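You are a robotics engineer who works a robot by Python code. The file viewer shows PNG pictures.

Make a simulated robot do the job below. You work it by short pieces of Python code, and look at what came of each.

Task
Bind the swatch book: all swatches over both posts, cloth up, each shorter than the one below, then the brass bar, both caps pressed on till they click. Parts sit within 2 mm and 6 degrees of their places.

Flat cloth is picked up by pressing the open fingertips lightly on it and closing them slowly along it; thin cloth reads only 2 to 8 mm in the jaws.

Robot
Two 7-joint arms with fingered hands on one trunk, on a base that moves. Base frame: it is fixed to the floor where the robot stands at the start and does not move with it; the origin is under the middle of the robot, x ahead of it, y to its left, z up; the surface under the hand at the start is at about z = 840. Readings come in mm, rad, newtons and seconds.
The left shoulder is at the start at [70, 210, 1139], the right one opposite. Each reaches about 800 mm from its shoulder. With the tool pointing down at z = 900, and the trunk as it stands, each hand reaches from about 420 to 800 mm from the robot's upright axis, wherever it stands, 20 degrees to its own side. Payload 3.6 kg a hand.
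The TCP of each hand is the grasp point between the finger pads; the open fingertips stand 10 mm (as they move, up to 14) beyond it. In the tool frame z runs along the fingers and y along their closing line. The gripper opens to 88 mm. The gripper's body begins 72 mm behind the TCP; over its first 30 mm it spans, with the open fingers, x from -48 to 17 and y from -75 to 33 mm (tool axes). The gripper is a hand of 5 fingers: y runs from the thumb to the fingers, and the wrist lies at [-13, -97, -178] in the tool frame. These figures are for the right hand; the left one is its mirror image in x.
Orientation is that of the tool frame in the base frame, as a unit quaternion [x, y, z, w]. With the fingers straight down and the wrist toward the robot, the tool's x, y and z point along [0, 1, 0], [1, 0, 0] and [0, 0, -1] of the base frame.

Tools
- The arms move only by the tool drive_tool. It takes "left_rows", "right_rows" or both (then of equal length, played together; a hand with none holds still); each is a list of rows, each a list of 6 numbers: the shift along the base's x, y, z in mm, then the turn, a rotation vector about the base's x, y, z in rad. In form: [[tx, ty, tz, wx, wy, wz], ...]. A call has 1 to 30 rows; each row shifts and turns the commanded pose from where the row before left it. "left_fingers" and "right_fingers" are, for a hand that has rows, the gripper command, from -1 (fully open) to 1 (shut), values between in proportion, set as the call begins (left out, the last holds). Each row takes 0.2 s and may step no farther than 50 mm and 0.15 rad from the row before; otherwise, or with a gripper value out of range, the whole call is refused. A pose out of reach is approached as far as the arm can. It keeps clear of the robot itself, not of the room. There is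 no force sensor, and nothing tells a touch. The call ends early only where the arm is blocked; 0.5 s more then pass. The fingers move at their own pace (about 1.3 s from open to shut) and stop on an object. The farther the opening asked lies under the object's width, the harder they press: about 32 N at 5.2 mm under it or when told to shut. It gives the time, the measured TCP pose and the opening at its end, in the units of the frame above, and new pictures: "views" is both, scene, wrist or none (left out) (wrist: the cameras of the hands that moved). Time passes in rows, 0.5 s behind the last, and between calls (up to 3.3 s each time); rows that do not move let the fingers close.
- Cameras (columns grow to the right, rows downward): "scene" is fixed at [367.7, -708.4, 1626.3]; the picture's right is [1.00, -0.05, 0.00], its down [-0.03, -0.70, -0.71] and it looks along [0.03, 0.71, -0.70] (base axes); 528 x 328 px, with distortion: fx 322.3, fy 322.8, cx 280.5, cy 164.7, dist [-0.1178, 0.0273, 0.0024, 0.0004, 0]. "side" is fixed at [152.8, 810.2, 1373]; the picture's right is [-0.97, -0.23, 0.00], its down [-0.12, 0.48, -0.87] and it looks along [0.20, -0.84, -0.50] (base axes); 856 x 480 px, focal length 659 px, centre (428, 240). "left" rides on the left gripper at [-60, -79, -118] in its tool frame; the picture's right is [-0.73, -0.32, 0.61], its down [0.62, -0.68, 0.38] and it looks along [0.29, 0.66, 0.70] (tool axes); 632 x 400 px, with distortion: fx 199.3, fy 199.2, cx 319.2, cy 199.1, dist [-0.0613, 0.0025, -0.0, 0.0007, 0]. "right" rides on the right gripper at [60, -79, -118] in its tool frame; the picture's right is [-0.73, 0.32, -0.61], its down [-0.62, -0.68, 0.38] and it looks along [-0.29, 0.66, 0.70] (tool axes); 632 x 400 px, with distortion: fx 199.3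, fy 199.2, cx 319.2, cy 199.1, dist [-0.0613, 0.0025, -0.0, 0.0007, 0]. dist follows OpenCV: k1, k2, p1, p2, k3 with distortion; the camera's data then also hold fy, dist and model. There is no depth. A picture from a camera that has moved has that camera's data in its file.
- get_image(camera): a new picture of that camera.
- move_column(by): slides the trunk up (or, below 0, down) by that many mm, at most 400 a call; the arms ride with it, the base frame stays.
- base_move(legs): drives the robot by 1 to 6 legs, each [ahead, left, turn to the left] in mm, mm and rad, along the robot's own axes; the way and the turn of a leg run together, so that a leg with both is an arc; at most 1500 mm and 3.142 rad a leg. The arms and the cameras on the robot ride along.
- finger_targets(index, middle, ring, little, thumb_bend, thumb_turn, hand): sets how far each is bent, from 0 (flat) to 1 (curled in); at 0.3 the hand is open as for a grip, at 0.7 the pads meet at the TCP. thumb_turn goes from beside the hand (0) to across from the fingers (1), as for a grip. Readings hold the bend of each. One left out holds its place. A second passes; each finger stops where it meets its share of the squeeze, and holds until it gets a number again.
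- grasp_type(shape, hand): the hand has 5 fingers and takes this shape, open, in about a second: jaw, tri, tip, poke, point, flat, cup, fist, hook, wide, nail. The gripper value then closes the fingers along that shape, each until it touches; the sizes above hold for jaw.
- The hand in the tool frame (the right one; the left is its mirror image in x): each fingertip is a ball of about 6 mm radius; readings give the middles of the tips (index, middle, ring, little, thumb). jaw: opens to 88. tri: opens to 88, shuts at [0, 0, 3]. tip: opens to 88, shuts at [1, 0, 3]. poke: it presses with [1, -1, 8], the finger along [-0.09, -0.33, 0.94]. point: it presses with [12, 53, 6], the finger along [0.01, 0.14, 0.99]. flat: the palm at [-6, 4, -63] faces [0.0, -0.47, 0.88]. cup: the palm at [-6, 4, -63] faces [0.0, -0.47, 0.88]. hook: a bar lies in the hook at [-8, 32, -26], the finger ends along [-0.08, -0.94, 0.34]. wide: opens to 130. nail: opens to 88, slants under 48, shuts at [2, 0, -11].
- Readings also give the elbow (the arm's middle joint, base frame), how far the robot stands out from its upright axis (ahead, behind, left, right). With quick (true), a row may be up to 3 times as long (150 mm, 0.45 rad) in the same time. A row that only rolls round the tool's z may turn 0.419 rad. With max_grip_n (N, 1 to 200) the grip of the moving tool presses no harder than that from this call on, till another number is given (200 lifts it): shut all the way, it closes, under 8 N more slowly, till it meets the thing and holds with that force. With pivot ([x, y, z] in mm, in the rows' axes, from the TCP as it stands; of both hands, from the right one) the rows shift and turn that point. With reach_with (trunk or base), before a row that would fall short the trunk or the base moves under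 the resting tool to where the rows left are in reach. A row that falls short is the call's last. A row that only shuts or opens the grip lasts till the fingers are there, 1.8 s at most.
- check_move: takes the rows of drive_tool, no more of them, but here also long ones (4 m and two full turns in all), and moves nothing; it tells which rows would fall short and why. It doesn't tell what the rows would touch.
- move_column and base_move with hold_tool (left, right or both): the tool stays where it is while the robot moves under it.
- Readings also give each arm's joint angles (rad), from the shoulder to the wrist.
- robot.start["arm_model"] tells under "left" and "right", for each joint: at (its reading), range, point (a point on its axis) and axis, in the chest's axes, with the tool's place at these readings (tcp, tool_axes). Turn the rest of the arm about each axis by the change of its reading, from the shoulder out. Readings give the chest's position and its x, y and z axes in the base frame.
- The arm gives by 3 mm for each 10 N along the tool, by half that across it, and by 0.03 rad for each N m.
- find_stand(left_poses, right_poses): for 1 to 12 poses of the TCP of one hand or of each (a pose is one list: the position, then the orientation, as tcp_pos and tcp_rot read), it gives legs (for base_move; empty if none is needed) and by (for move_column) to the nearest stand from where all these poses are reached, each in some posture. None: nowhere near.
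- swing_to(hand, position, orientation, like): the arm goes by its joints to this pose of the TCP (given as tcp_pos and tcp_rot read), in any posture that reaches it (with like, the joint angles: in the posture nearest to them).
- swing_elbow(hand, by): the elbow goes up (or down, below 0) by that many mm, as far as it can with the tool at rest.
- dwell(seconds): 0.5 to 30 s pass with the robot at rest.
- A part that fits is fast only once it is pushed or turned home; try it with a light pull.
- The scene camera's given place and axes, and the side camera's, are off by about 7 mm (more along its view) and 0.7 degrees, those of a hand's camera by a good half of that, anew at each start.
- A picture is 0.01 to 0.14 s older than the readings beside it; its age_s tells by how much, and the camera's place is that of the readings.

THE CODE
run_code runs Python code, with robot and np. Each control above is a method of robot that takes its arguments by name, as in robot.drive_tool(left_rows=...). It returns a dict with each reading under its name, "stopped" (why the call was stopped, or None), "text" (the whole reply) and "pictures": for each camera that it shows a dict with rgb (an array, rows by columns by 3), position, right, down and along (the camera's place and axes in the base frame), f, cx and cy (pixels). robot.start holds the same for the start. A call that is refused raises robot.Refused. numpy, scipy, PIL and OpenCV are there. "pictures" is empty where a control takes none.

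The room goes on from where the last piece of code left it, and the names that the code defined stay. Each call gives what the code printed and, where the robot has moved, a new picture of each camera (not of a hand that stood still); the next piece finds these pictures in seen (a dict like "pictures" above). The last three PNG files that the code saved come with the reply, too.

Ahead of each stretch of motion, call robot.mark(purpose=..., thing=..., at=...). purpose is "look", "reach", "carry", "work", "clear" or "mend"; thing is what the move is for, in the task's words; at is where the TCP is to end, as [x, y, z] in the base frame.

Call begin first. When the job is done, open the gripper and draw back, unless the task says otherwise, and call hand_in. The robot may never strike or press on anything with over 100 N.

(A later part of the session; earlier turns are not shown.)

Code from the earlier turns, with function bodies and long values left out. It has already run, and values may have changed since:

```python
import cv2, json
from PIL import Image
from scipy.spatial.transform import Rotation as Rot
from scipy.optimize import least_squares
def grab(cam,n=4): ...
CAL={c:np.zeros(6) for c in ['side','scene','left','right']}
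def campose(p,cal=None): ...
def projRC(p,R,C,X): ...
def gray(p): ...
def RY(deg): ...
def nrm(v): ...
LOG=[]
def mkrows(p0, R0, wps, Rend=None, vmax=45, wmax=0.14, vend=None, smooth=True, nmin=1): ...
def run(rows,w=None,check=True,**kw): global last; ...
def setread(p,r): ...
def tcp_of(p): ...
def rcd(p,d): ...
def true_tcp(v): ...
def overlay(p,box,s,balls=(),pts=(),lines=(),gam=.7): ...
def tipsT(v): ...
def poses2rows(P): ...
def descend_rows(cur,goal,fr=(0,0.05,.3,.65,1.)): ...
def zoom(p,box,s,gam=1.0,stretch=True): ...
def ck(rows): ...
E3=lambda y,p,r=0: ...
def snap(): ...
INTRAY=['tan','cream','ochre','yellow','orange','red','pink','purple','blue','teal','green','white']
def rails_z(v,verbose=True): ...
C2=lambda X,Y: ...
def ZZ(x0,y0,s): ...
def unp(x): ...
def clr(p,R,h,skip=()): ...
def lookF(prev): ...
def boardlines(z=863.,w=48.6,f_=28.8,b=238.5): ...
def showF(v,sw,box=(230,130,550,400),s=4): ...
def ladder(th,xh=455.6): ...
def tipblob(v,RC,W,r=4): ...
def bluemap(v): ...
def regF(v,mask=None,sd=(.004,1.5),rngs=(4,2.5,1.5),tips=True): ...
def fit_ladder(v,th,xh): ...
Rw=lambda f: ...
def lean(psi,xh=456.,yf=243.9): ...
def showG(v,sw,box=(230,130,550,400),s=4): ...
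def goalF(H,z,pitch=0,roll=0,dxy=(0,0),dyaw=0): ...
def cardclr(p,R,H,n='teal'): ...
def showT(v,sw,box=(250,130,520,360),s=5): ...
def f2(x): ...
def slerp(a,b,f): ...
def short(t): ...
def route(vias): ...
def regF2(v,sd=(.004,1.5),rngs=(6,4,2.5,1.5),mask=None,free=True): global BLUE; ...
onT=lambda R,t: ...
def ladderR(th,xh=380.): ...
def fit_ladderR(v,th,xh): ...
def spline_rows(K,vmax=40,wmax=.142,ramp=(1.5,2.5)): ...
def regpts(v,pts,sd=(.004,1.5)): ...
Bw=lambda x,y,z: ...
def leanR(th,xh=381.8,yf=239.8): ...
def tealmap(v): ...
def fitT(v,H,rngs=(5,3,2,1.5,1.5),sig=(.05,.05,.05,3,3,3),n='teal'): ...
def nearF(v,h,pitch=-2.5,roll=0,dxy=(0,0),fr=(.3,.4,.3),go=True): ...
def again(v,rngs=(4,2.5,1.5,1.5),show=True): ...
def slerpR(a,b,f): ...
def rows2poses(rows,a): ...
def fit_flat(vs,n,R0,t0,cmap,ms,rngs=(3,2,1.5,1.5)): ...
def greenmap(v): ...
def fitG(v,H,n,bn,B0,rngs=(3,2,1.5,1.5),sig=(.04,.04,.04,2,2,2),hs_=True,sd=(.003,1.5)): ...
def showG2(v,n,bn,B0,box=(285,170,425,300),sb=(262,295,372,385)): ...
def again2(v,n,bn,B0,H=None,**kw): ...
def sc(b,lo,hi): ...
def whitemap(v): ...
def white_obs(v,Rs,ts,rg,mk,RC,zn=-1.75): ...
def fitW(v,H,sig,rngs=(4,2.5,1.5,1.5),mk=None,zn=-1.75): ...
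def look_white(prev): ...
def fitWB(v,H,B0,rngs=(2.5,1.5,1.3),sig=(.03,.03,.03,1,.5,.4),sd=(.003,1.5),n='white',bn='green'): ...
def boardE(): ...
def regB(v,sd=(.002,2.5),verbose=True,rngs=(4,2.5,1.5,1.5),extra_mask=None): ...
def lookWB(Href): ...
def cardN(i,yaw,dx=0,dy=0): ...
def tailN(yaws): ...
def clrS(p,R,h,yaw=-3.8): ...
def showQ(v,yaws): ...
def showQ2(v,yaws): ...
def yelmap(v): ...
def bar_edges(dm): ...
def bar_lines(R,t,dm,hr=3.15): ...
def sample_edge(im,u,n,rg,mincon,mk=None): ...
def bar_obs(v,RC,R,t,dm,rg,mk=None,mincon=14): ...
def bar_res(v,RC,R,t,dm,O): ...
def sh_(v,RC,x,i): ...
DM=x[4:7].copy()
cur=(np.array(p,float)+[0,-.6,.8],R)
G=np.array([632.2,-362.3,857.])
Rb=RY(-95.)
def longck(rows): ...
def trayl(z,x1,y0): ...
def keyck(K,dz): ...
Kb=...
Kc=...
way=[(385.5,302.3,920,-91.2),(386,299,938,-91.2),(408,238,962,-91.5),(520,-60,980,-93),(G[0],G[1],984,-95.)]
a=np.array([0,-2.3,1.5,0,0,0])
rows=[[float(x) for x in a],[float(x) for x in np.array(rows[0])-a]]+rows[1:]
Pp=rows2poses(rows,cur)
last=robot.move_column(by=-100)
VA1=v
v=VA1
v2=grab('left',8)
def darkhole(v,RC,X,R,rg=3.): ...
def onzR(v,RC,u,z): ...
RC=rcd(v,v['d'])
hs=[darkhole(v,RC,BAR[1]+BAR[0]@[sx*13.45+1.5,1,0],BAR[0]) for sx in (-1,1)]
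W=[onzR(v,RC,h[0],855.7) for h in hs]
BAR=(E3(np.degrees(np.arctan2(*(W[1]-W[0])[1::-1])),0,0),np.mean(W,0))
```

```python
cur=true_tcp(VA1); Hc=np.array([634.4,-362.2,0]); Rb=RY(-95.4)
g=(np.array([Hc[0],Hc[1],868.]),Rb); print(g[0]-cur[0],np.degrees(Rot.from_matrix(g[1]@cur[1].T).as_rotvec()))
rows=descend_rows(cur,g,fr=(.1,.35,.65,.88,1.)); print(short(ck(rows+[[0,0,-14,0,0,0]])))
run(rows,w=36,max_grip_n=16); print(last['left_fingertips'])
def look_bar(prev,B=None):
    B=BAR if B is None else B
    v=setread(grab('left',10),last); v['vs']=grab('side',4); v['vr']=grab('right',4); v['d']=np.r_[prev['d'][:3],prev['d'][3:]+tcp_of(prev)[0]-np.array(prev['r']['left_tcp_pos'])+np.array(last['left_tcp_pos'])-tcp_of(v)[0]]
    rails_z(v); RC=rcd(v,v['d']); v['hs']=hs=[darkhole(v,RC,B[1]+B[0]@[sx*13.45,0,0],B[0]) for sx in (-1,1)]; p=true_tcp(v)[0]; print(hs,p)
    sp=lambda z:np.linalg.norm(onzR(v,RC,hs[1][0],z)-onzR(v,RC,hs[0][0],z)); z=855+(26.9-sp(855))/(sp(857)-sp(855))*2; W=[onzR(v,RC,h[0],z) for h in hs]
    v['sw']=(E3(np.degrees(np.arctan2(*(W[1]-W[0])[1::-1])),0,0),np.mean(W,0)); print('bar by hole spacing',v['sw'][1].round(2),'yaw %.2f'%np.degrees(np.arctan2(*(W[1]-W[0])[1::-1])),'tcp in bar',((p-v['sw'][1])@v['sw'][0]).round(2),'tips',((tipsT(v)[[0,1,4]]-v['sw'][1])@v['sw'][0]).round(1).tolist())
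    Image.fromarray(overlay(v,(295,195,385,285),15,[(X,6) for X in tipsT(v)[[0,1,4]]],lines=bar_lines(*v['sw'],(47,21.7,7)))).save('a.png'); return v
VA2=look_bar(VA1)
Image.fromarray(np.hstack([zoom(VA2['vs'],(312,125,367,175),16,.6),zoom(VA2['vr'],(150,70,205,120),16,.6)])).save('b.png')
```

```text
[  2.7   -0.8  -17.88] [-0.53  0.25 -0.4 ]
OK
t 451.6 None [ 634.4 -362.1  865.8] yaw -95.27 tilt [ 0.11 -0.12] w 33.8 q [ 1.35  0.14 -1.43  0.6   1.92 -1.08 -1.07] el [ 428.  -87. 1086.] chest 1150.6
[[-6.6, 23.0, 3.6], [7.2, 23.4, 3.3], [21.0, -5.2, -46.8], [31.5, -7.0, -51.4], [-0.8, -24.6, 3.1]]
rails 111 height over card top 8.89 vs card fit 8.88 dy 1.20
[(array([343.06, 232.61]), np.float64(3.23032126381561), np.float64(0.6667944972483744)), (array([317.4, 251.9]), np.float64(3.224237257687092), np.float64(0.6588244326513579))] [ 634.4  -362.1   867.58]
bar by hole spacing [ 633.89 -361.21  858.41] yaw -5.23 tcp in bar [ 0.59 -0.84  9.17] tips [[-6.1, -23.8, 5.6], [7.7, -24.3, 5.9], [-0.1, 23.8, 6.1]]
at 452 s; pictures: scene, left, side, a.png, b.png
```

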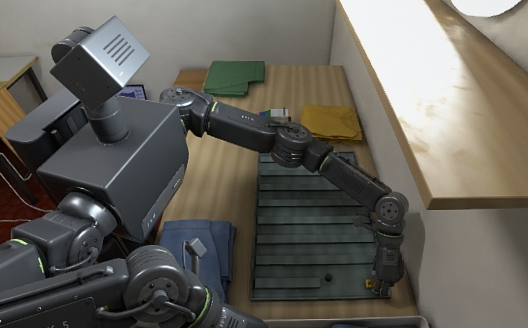

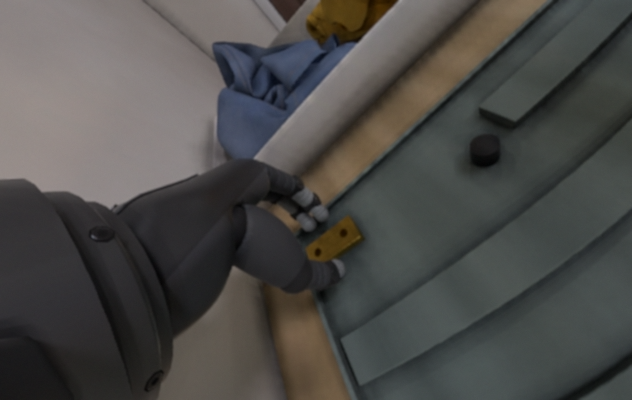

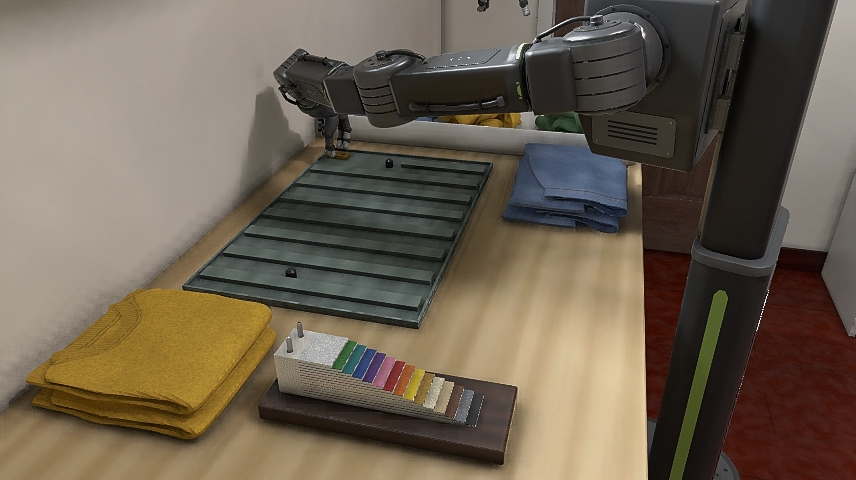

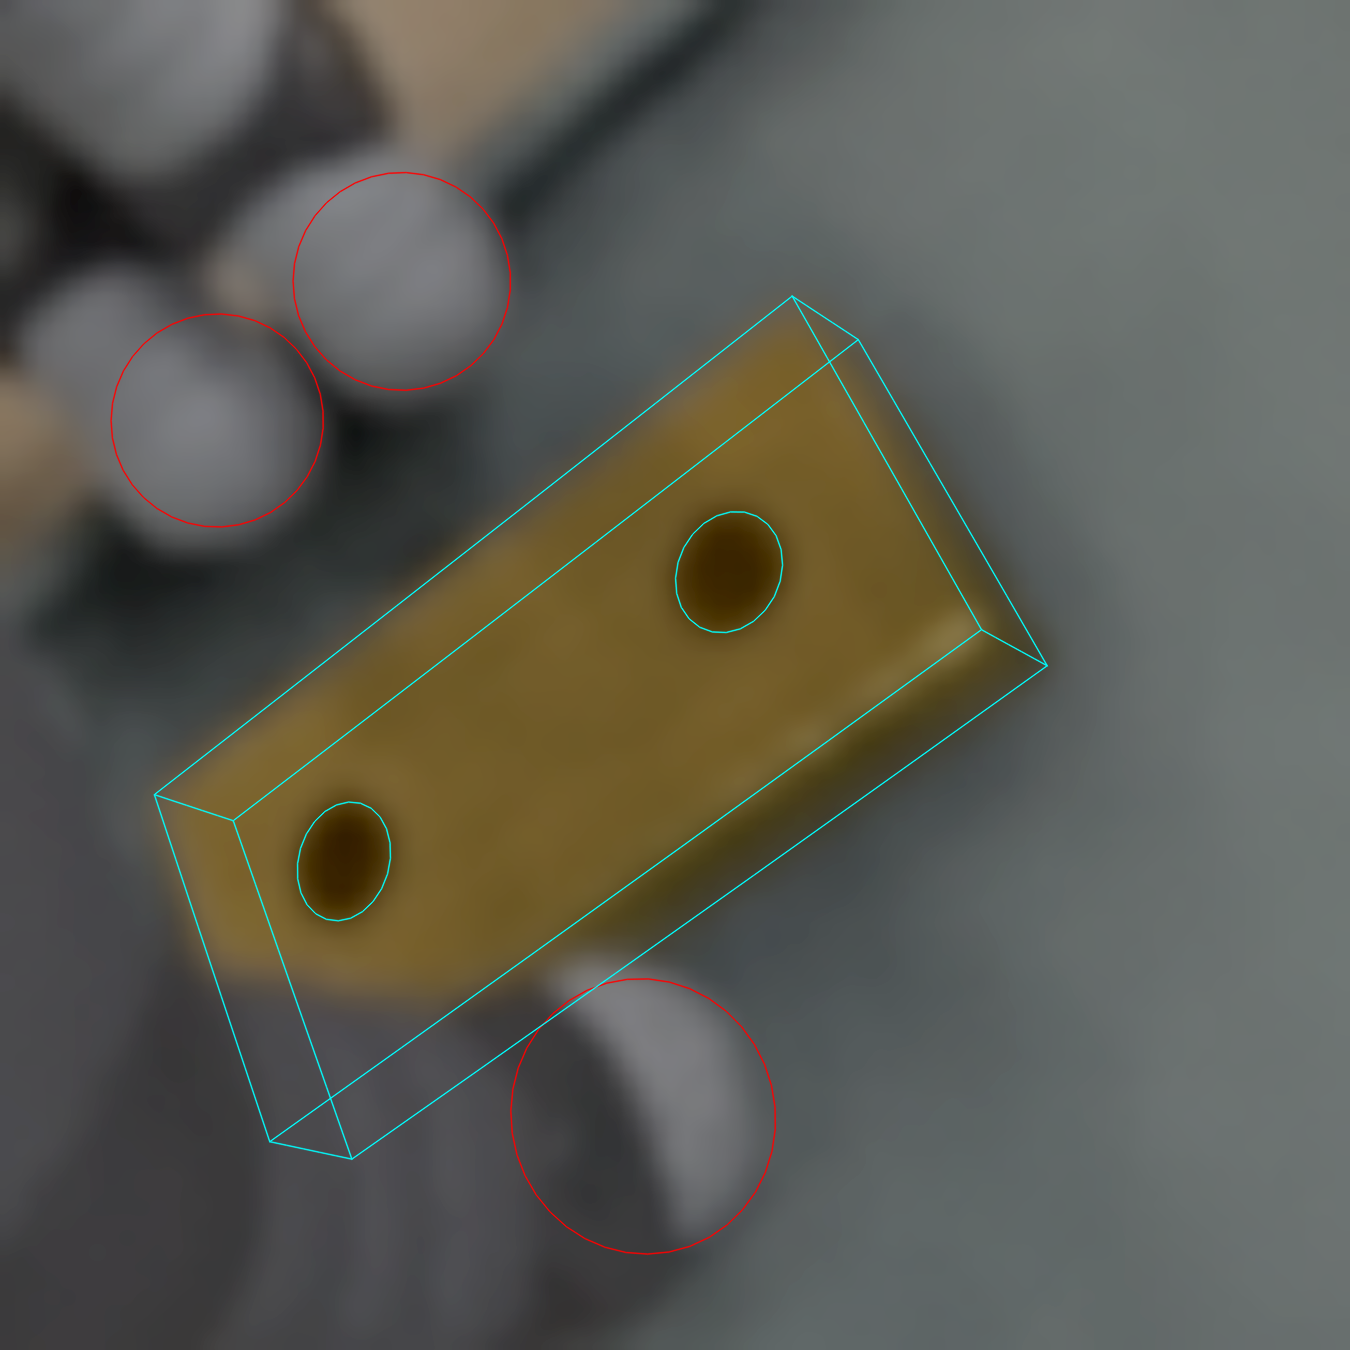

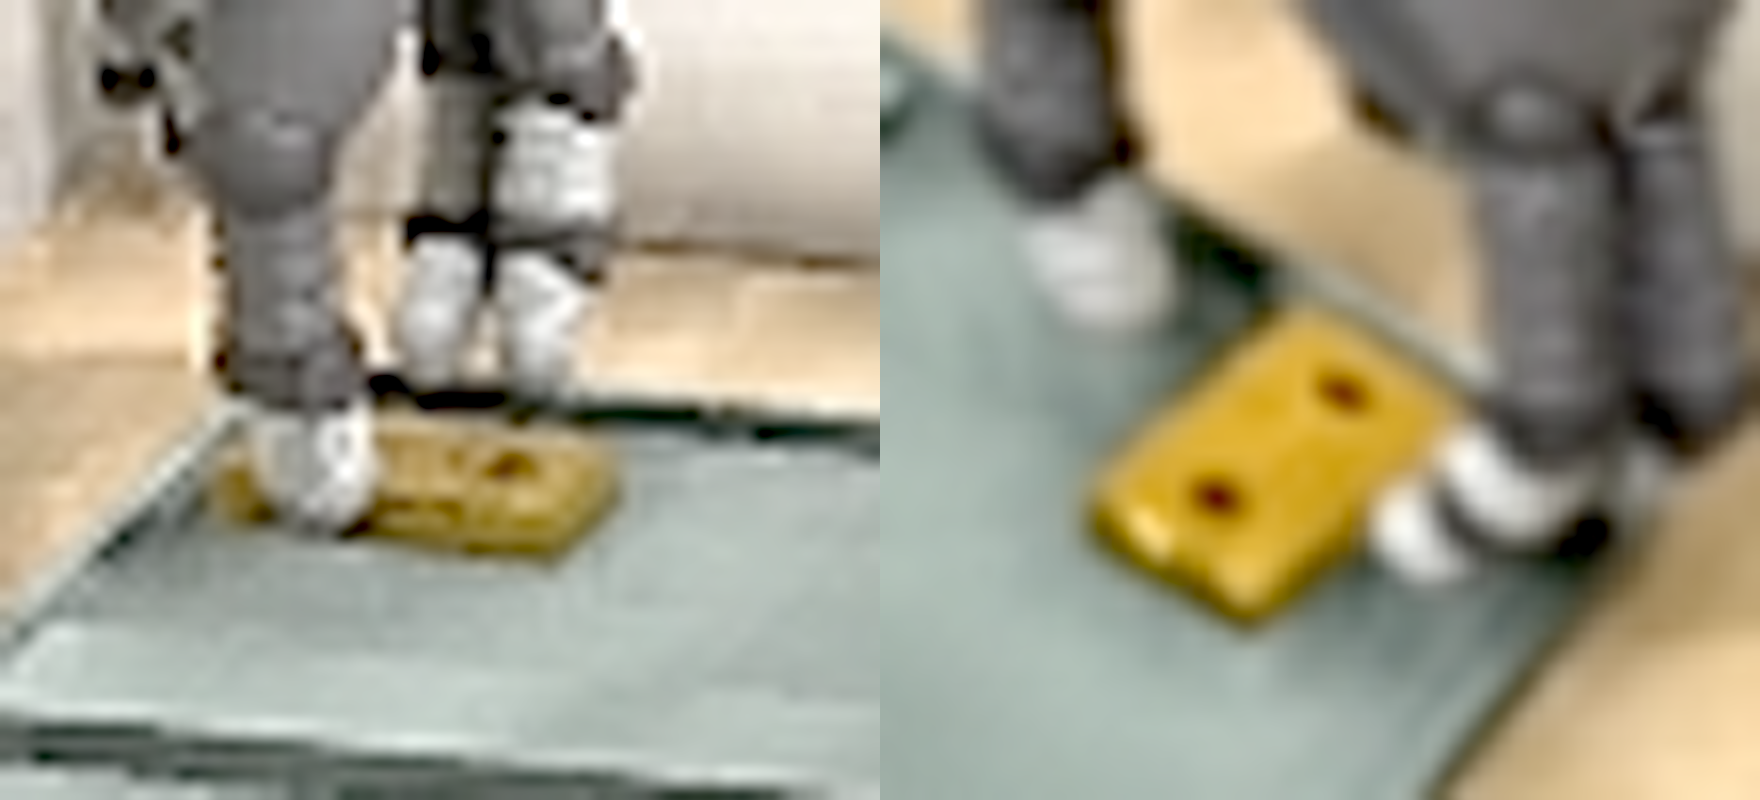

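```python
v=VA2; RC=rcd(v,v['d']); T=tipsT(v)[[0,1,4]]; vr=grab('right',10); vs=grab('side',10); v['vr']=vr; v['vs']=vs
if 'right' not in CAL: CAL['right']=np.zeros(6)
def shifted(w_,X,u):
    R,C=campose(w_); so=least_squares(lambda s:(projRC(w_,R,C+R[:,:2]@s,X)-u).ravel(),[0,0]); return R,C+R[:,:2]@so.x
def ovl(w_,RC,box,s,balls,lines):
    im=Image.fromarray(zoom(w_,box,s,.6)); dr=ImageDraw.Draw(im); T_=lambda u:((u+.5-np.array(box[:2]))*s)
    for l in lines: dr.line([tuple(q) for q in T_(projRC(w_,*RC,l))],fill=(0,255,255))
    for X,r in balls:
        z=nrm(X-RC[1]); a=nrm(np.cross(z,[0,0,1.])); b=np.cross(z,a); an=np.linspace(0,2*np.pi,30); dr.line([tuple(q) for q in T_(projRC(w_,*RC,X+r*(np.outer(np.cos(an),a)+np.outer(np.sin(an),b))))],fill=(255,0,0))
    return np.array(im)
from PIL import ImageDraw
ur=np.array([[(1218-880)/16+149.5,497/16+69.5],[(1343-880)/16+149.5,392/16+69.5]]); us=np.array([[511/16+311.5,466/16+124.5]])
rowsI=[]
for z in (858.3,855.):
    W=np.array([onzR(v,RC,h[0],z) for h in v['hs']]); B=(v['sw'][0],W.mean(0)); k=np.linalg.norm(W[1]-W[0])/26.9; ln=bar_lines(*B,(47*k,21.7*k,7))
    rowsI.append(np.hstack([ovl(vs,shifted(vs,W[:1],us),(317,135,362,168),20,[(X,6) for X in T],ln),ovl(vr,shifted(vr,W,ur),(153,78,198,111),20,[(X,6) for X in T],ln)]))
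Image.fromarray(np.vstack(rowsI)).save('a.png')
```

```text
at 452 s; pictures: a.png
```

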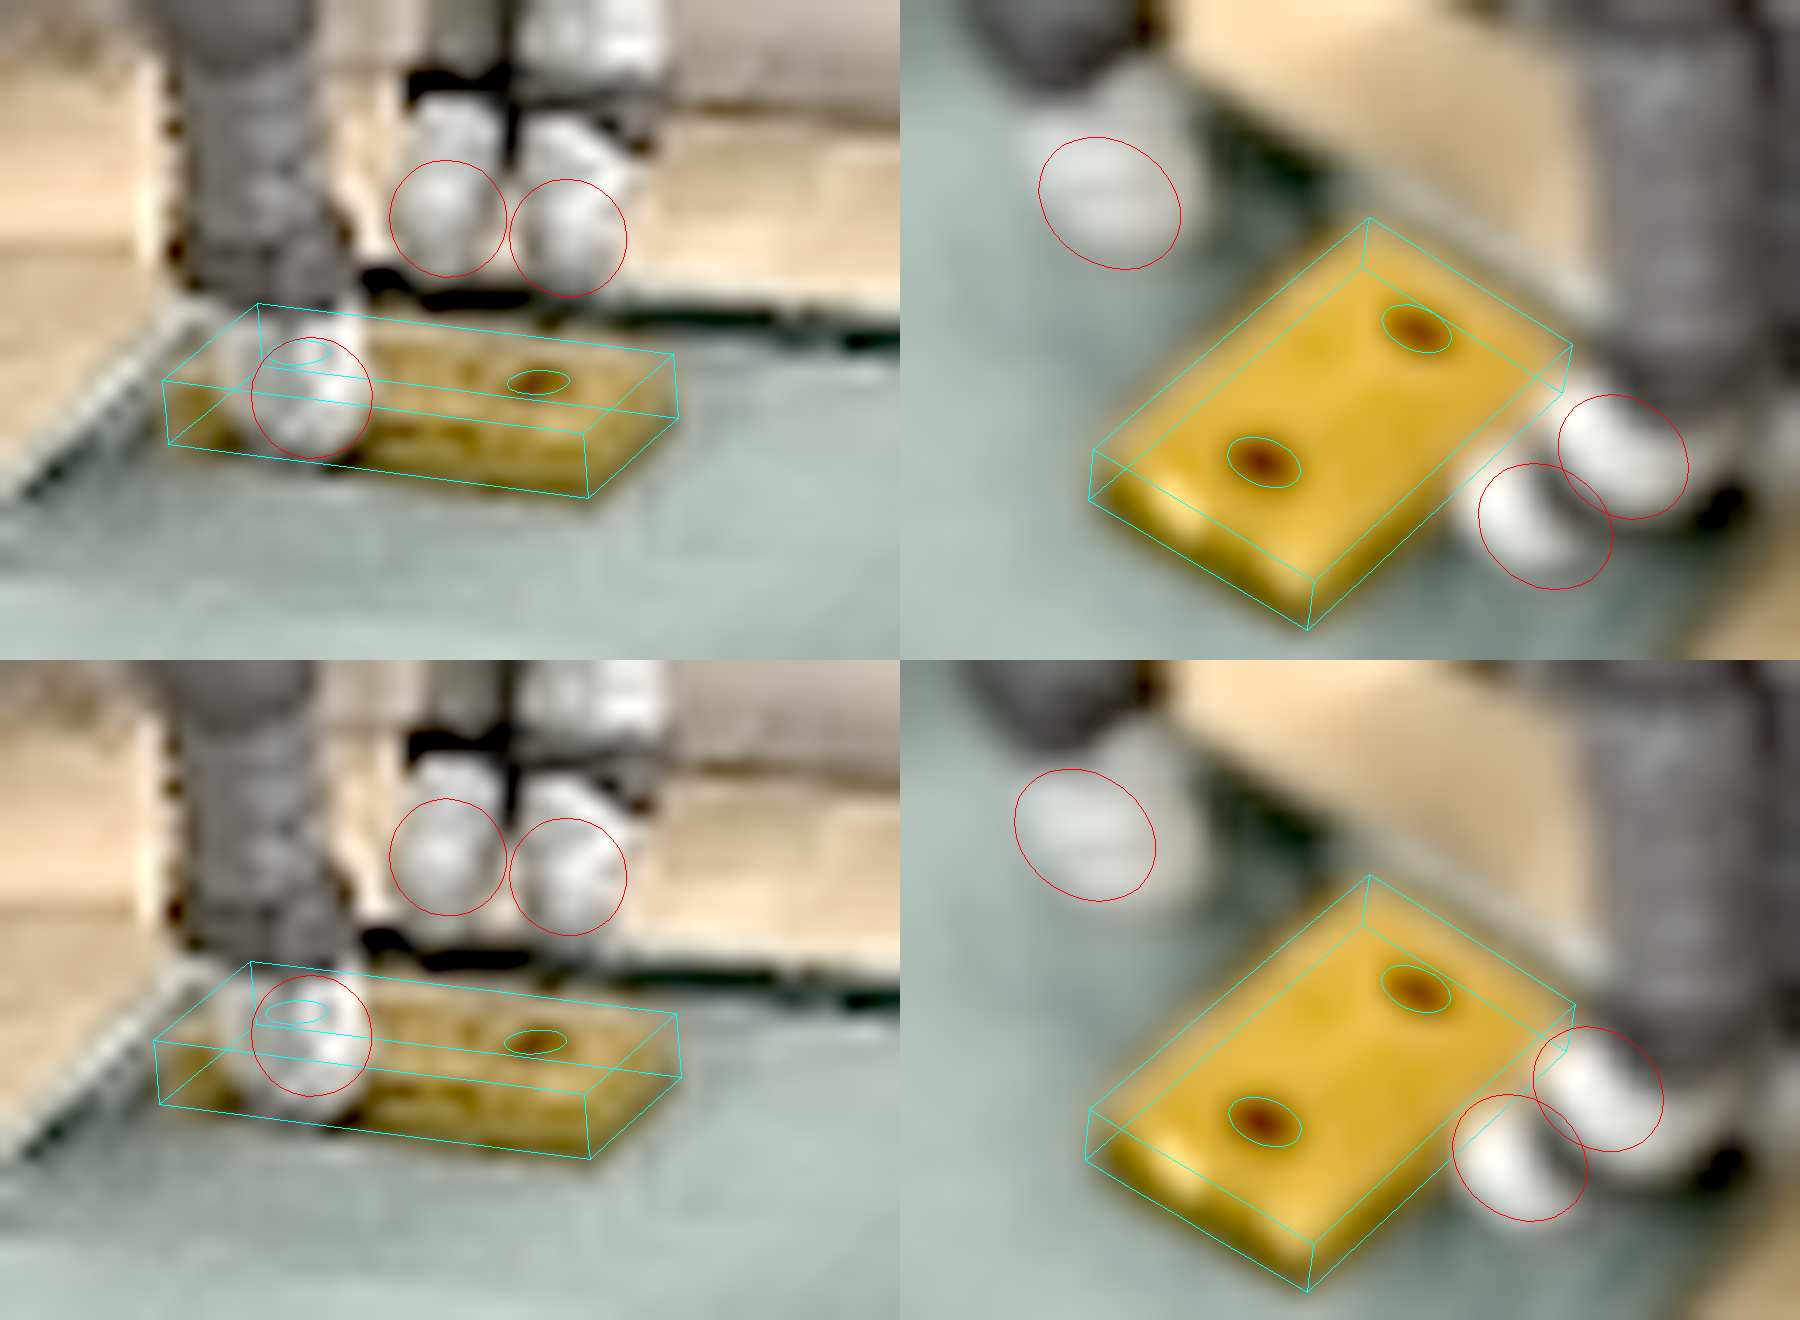

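```python
run([[-.2,0,-2.5,0,0,0],[0,0,-3.2,0,0,0],[0,0,-2,0,0,0],[0,0,-1,0,0,0]]); print(last['left_fingertips'])
BAR=VA2['sw']; VA3=look_bar(VA2)
Image.fromarray(np.hstack([zoom(VA3['vs'],(312,125,367,175),16,.6),zoom(VA3['vr'],(150,70,205,120),16,.6)])).save('b.png')
```

```text
t 452.7 None [ 634.9 -363.4  855.9] yaw -95.27 tilt [-0.01 -0.11] w 35.9 q [ 1.33  0.13 -1.42  0.56  1.92 -1.07 -1.1 ] el [ 425.  -90. 1084.] chest 1150.6
[[-6.3, 24.3, 3.4], [6.5, 24.1, 3.2], [21.0, -5.2, -46.8], [31.5, -7.0, -51.4], [-0.4, -24.5, 1.7]]
rails 62 height over card top 0.93 vs card fit -1.02 dy -0.37
[(array([337.53, 229.11]), np.float64(3.0731796483220624), np.float64(0.6276394232460284)), (array([311.15, 249.29]), np.float64(3.124312797254032), np.float64(0.6401265700423906))] [ 634.9  -363.4   857.68]
bar by hole spacing [ 633.9  -362.52  856.89] yaw -5.24 tcp in bar [ 1.08 -0.78  0.79] tips [[-5.3, -25.1, -2.6], [7.5, -24.9, -2.4], [0.8, 23.7, -0.9]]
at 453 s; pictures: scene, left, side, a.png, b.png
```

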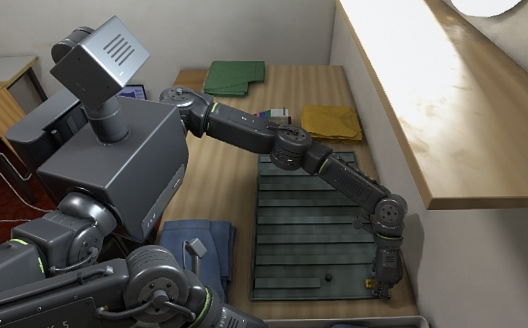

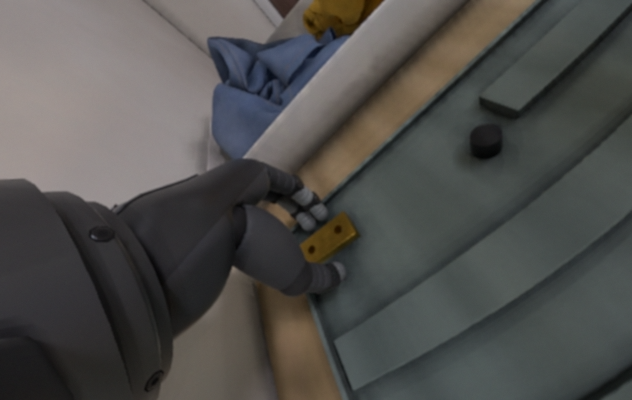

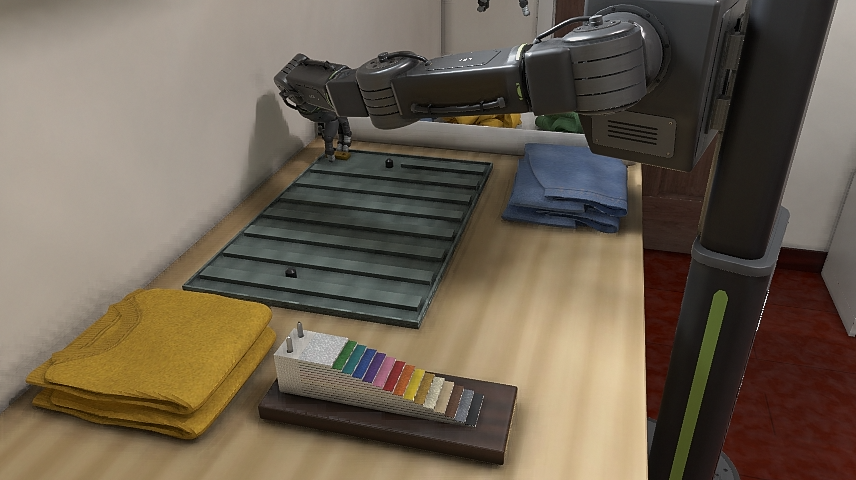

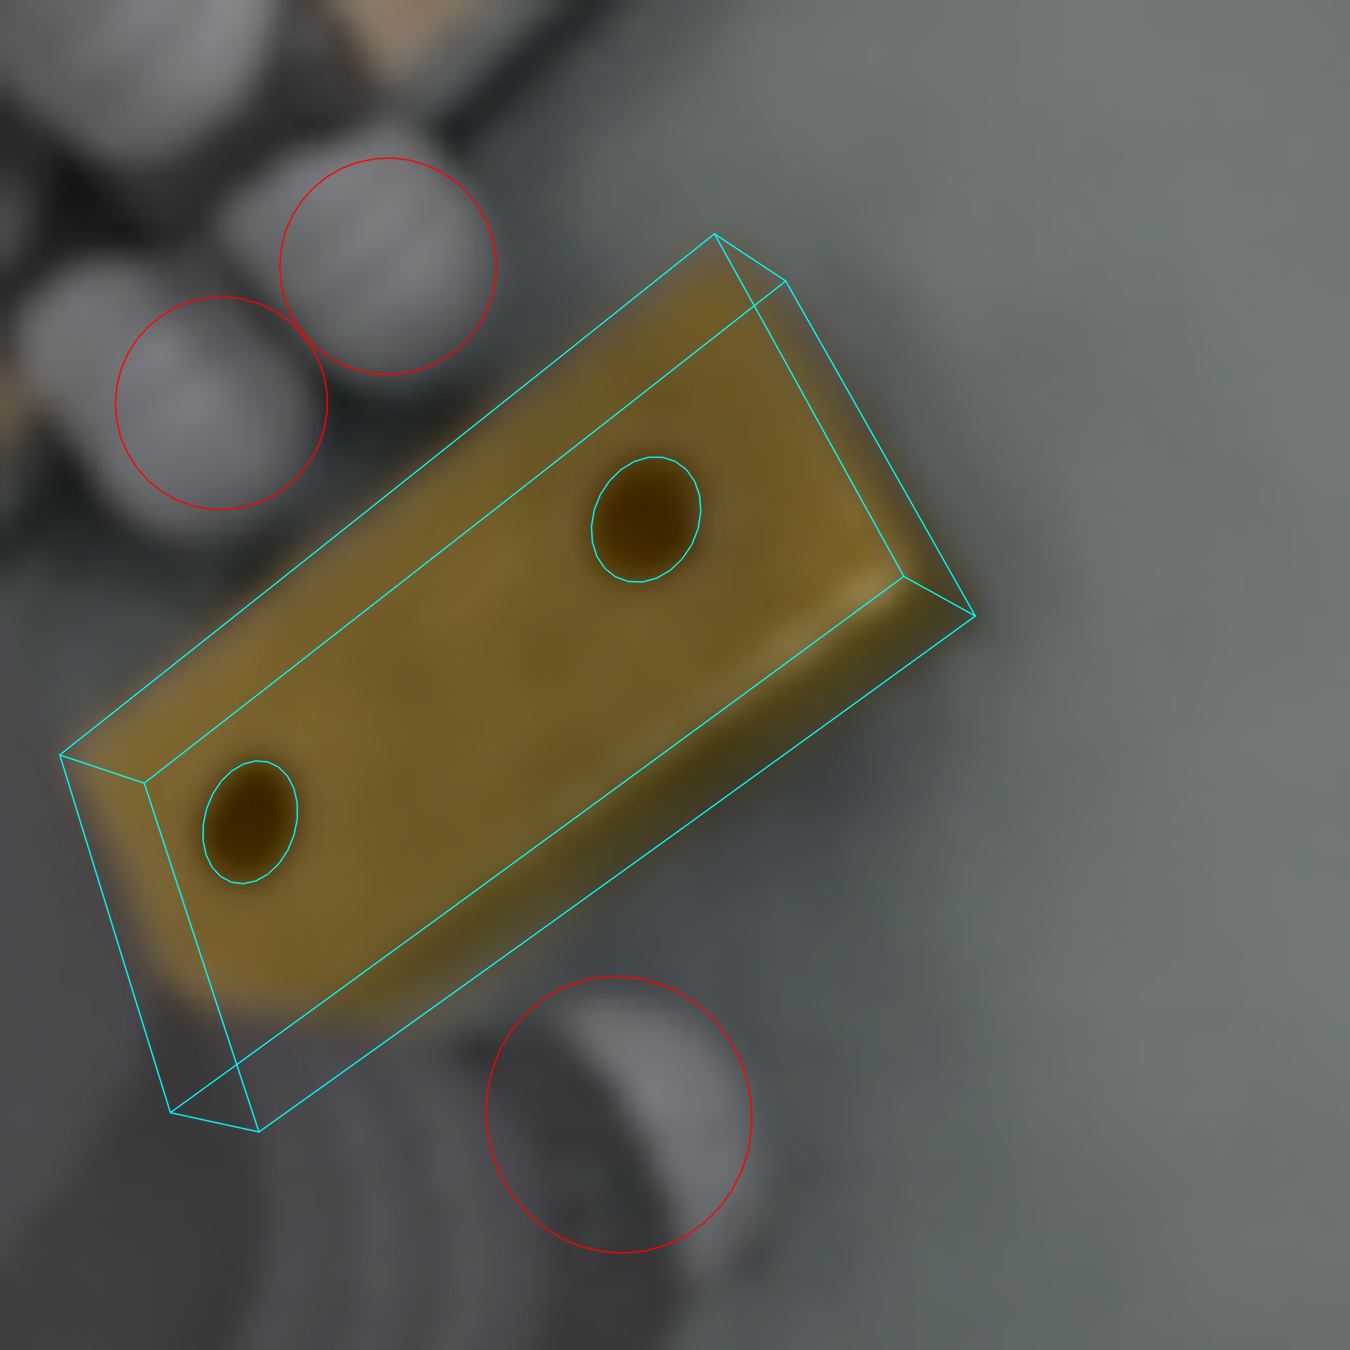

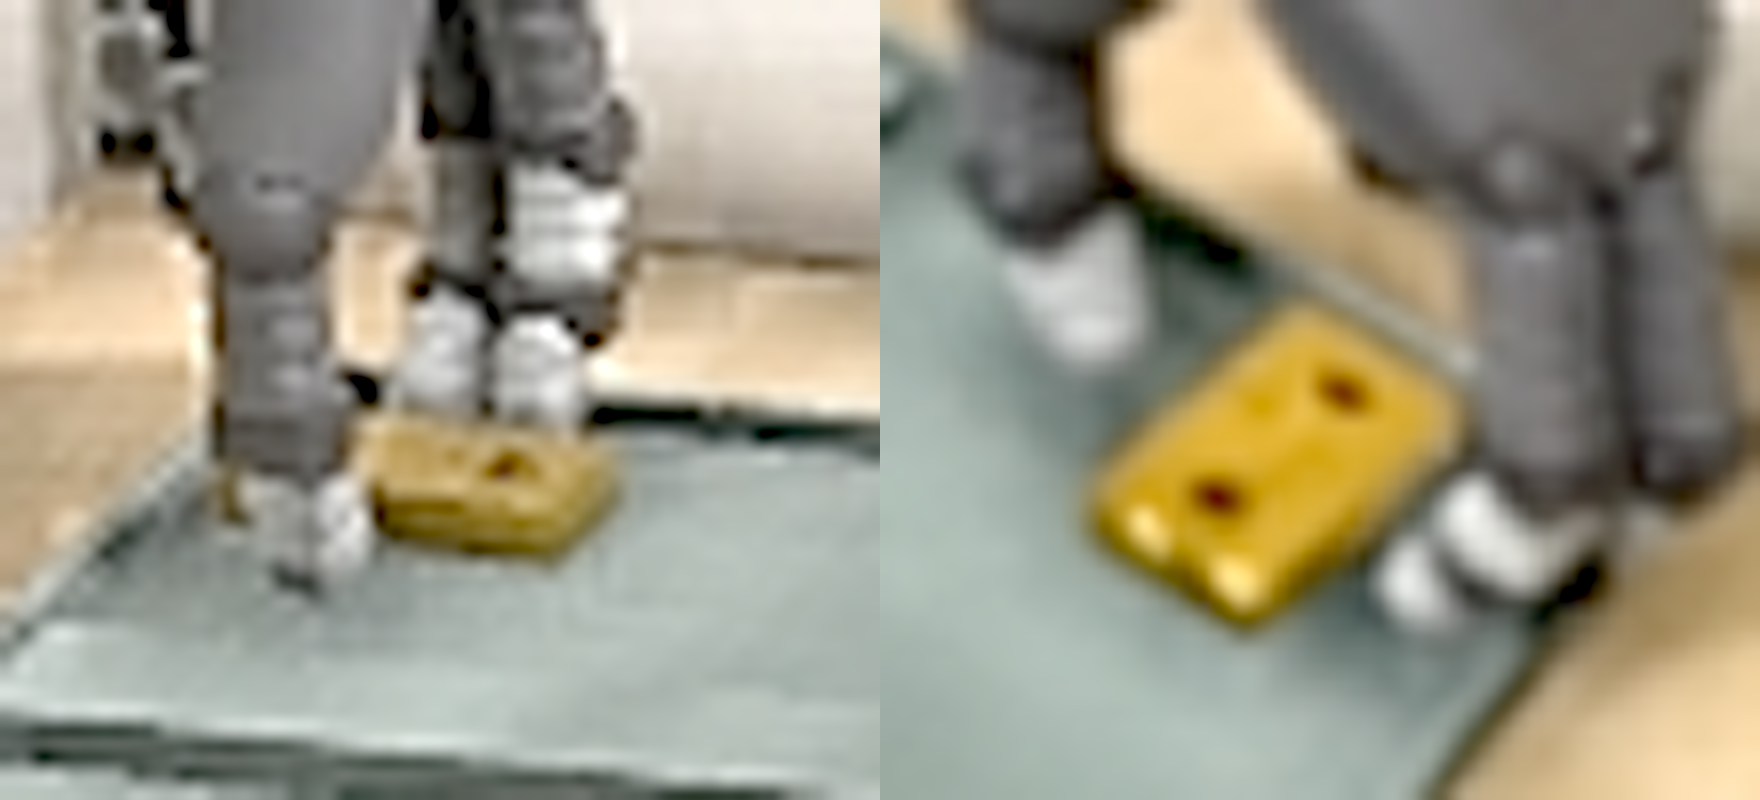

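```python
run([[0,0,-1.2,0,0,0],[0,0,0,0,0,0],[0,0,0,0,0,0],[0,0,0,0,0,0]],w=14,max_grip_n=16); print(last['left_fingertips'],last['left_bend'])
BAR=VA3['sw']; VA4=look_bar(VA3)
Image.fromarray(np.hstack([zoom(VA4['vs'],(312,125,367,175),16,.6),zoom(VA4['vr'],(150,70,205,120),16,.6)])).save('b.png')
```

```text
t 454.0 None [ 634.5 -362.9  854.8] yaw -95.27 tilt [-0.01 -0.11] w 20.7 q [ 1.33  0.12 -1.42  0.55  1.92 -1.07 -1.11] el [ 423.  -92. 1082.] chest 1150.6
[[-7.7, 16.4, 3.7], [8.4, 15.4, 2.6], [20.7, -5.5, -51.8], [30.2, -6.5, -55.9], [-0.6, -14.3, 2.6]] [0.62, 0.62, 1.0, 1.0, 0.61, 1.0]
rails 112 height over card top -0.42 vs card fit -2.12 dy 1.21
[(array([335.89, 227.78]), np.float64(3.0861483287332336), np.float64(0.6439953644623447)), (array([309.65, 247.94]), np.float64(2.69624877182996), np.float64(0.6029354051949839))] [ 634.5  -362.9   856.58]
bar by hole spacing [ 633.79 -363.36  856.53] yaw -5.27 tcp in bar [0.67 0.52 0.04] tips [[-7.1, -15.9, -3.7], [9.0, -14.9, -2.5], [0.1, 14.8, -2.6]]
at 454 s; pictures: scene, left, side, a.png, b.png
```

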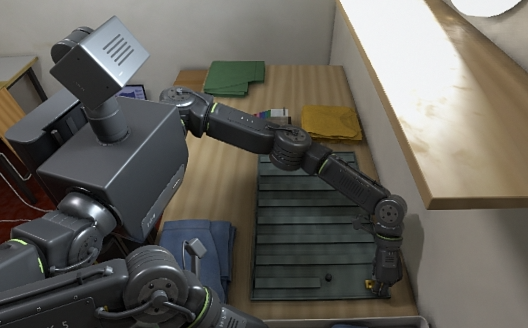

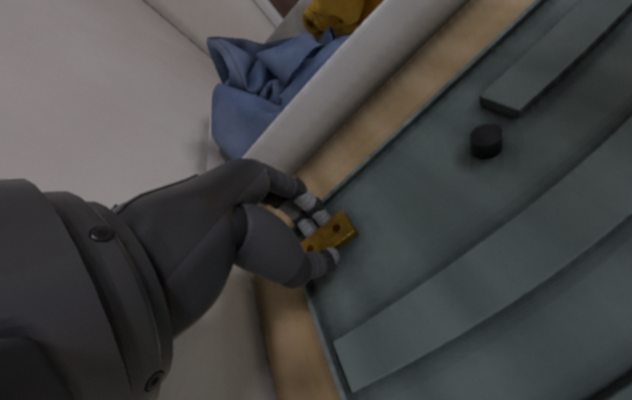

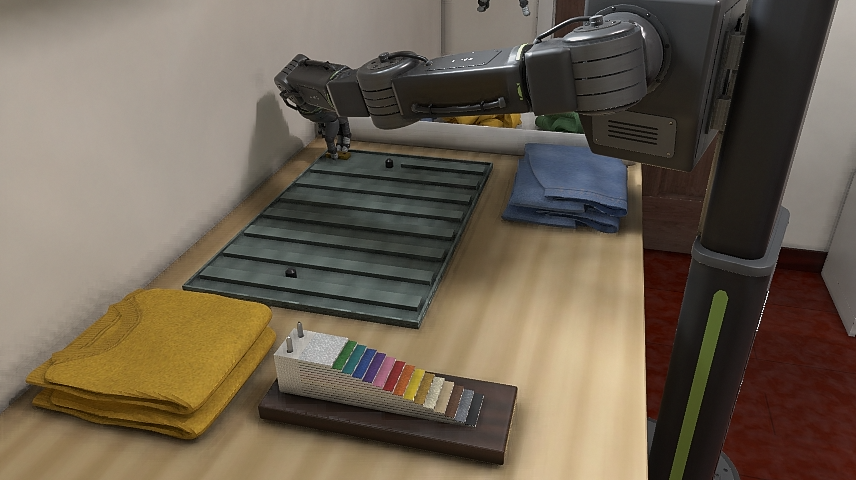

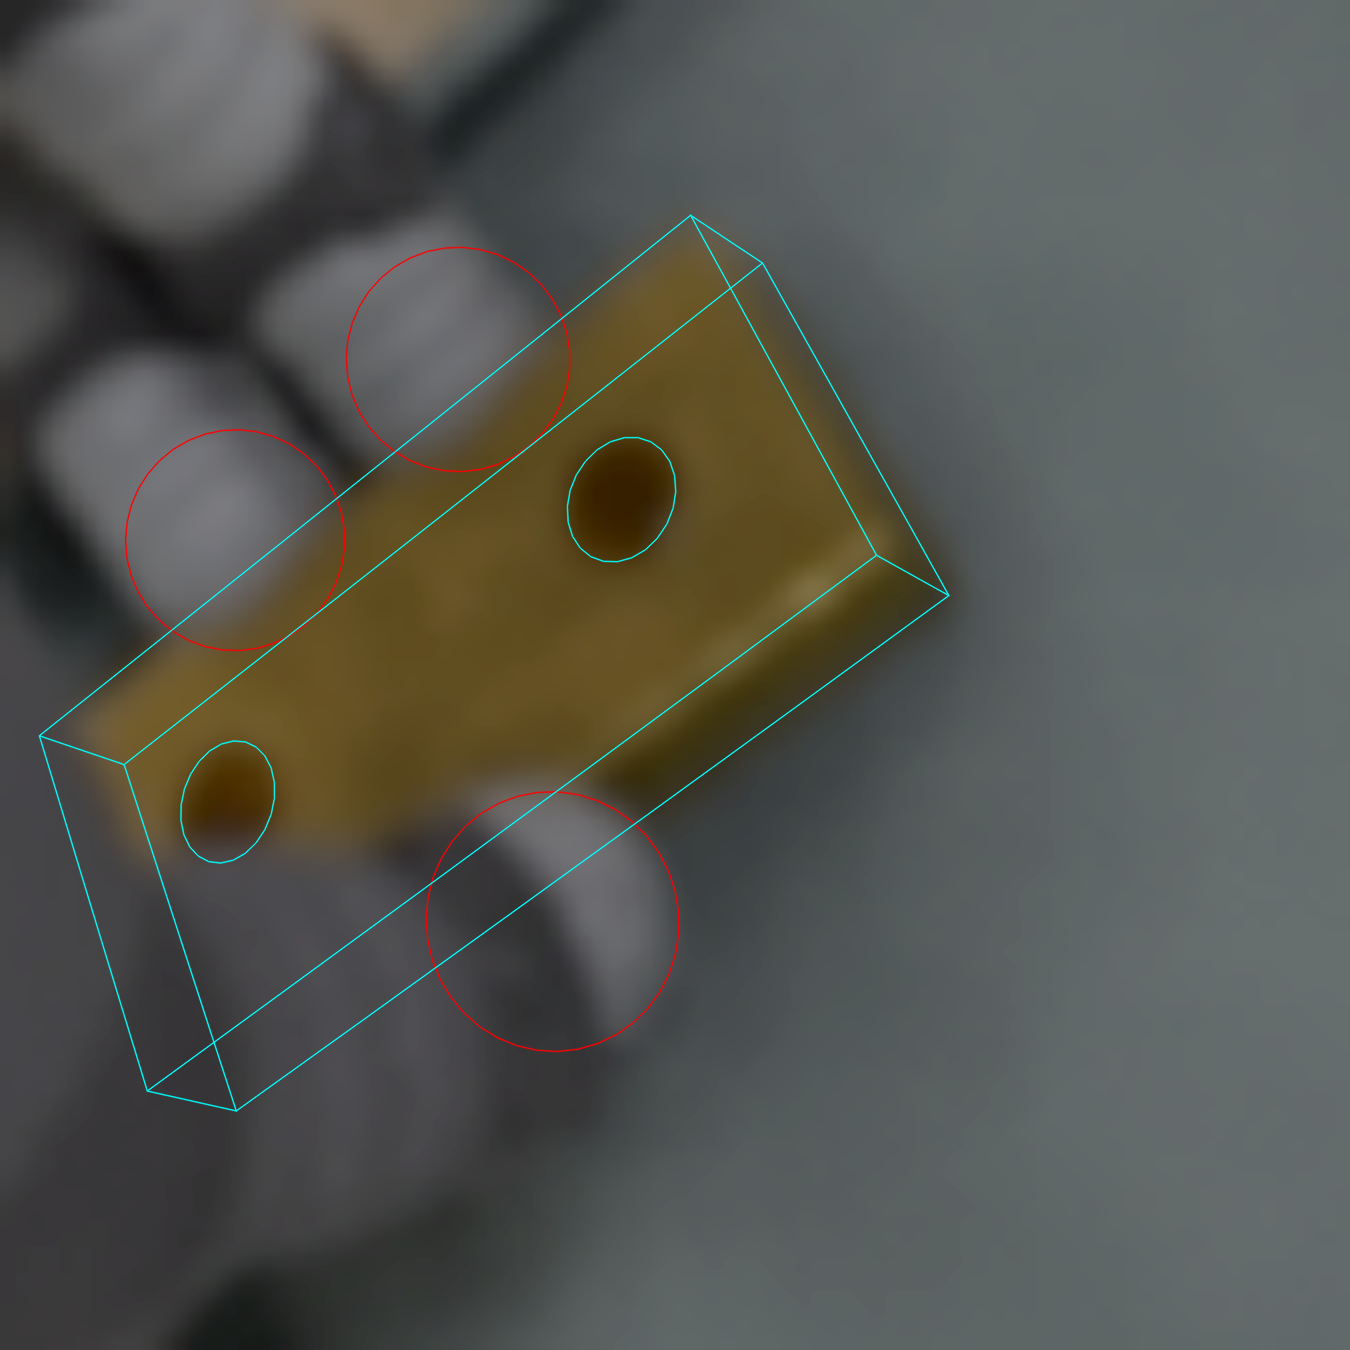

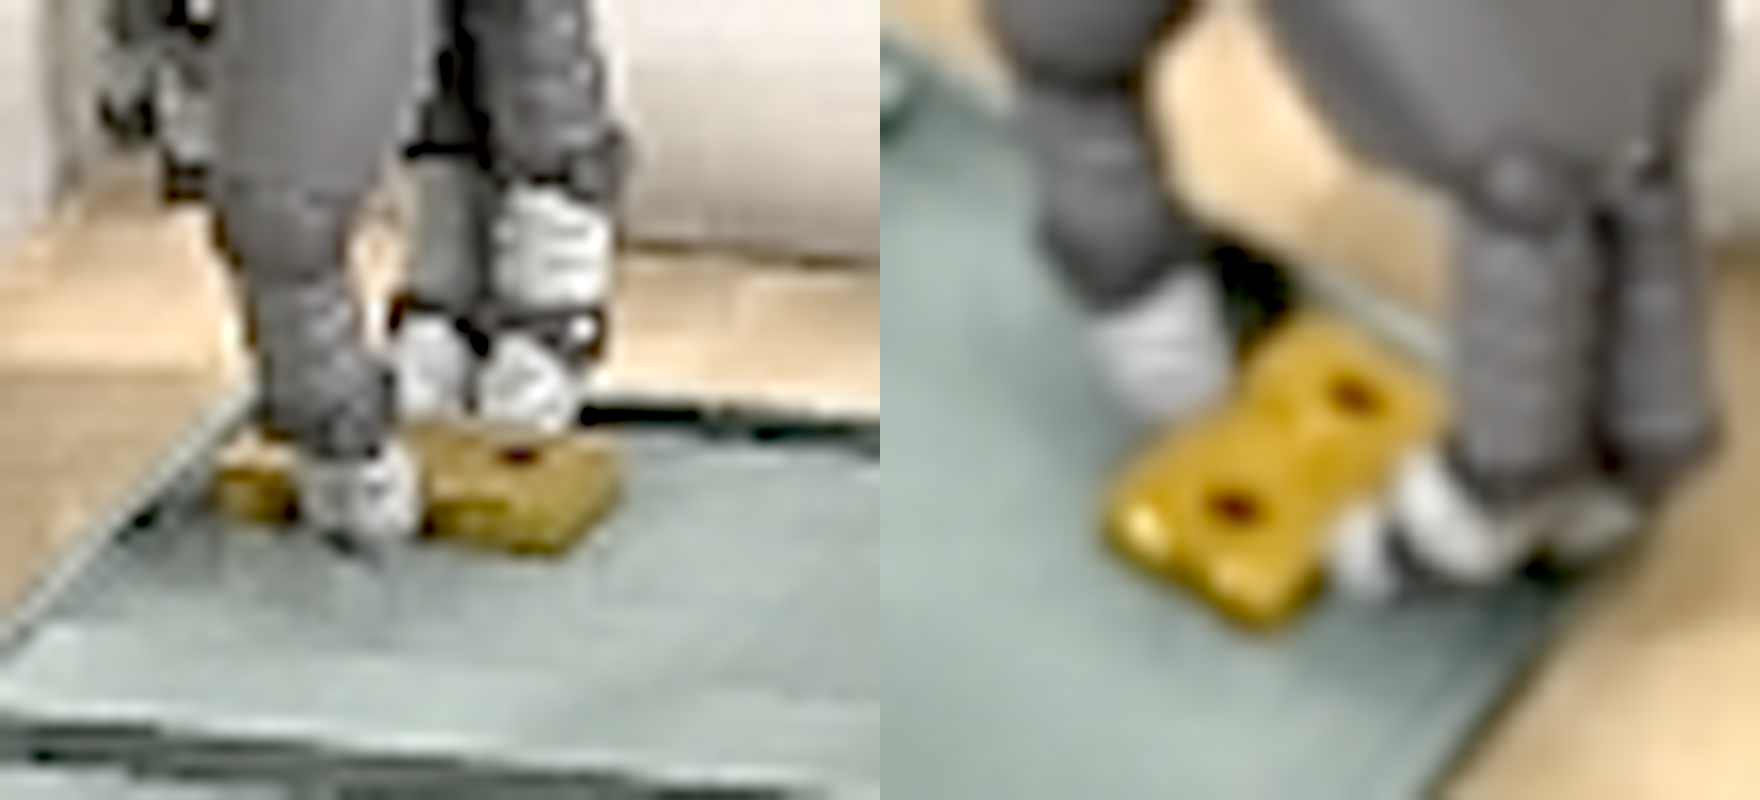

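```python
robot.mark(purpose='carry',thing='brass bar',at=[433.3,296.,926.])
run([[0,0,4,0,0,0],[-1.5,1,8,0,0,0],[-2.5,2,8,0,0,0]]); print(last['left_fingertips'],last['left_bend'])
p0,R0=true_tcp(VA4); HB_=(R0.T@VA4['sw'][0],R0.T@(VA4['sw'][1]-p0)); BAR=(VA4['sw'][0],VA4['sw'][1]+[-4,3,20])
VA5=look_bar(VA4)
Image.fromarray(np.hstack([zoom(VA5['vs'],(312,118,367,168),16,.6),zoom(VA5['vr'],(150,62,205,112),16,.6)])).save('b.png')
```

```text
t 455.6 None [ 629.8 -360.   874.9] yaw -95.27 tilt [ 0.11 -0.12] w 20.5 q [ 1.35  0.19 -1.42  0.7   1.89 -1.07 -1.01] el [ 433.  -69. 1091.] chest 1150.6
[[-7.9, 15.6, 3.0], [8.4, 15.4, 2.6], [20.8, -5.4, -54.5], [31.1, -4.6, -59.0], [0.4, -13.2, 1.6]] [0.62, 0.62, 1.0, 1.0, 0.62, 1.0]
rails 122 height over card top 18.57 vs card fit 17.98 dy 1.73
[(array([335.7 , 228.34]), np.float64(3.0242625064928776), np.float64(0.7072678610254527)), (array([309.49, 248.17]), np.float64(2.6791558767324113), np.float64(0.568190676414331))] [ 629.8  -360.    876.68]
bar by hole spacing [ 629.61 -360.67  876.11] yaw -5.67 tcp in bar [0.12 0.69 0.57] tips [[-7.7, -15.0, -2.5], [8.6, -14.7, -2.0], [0.5, 13.9, -1.0]]
at 456 s; pictures: scene, left, side, a.png, b.png
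```

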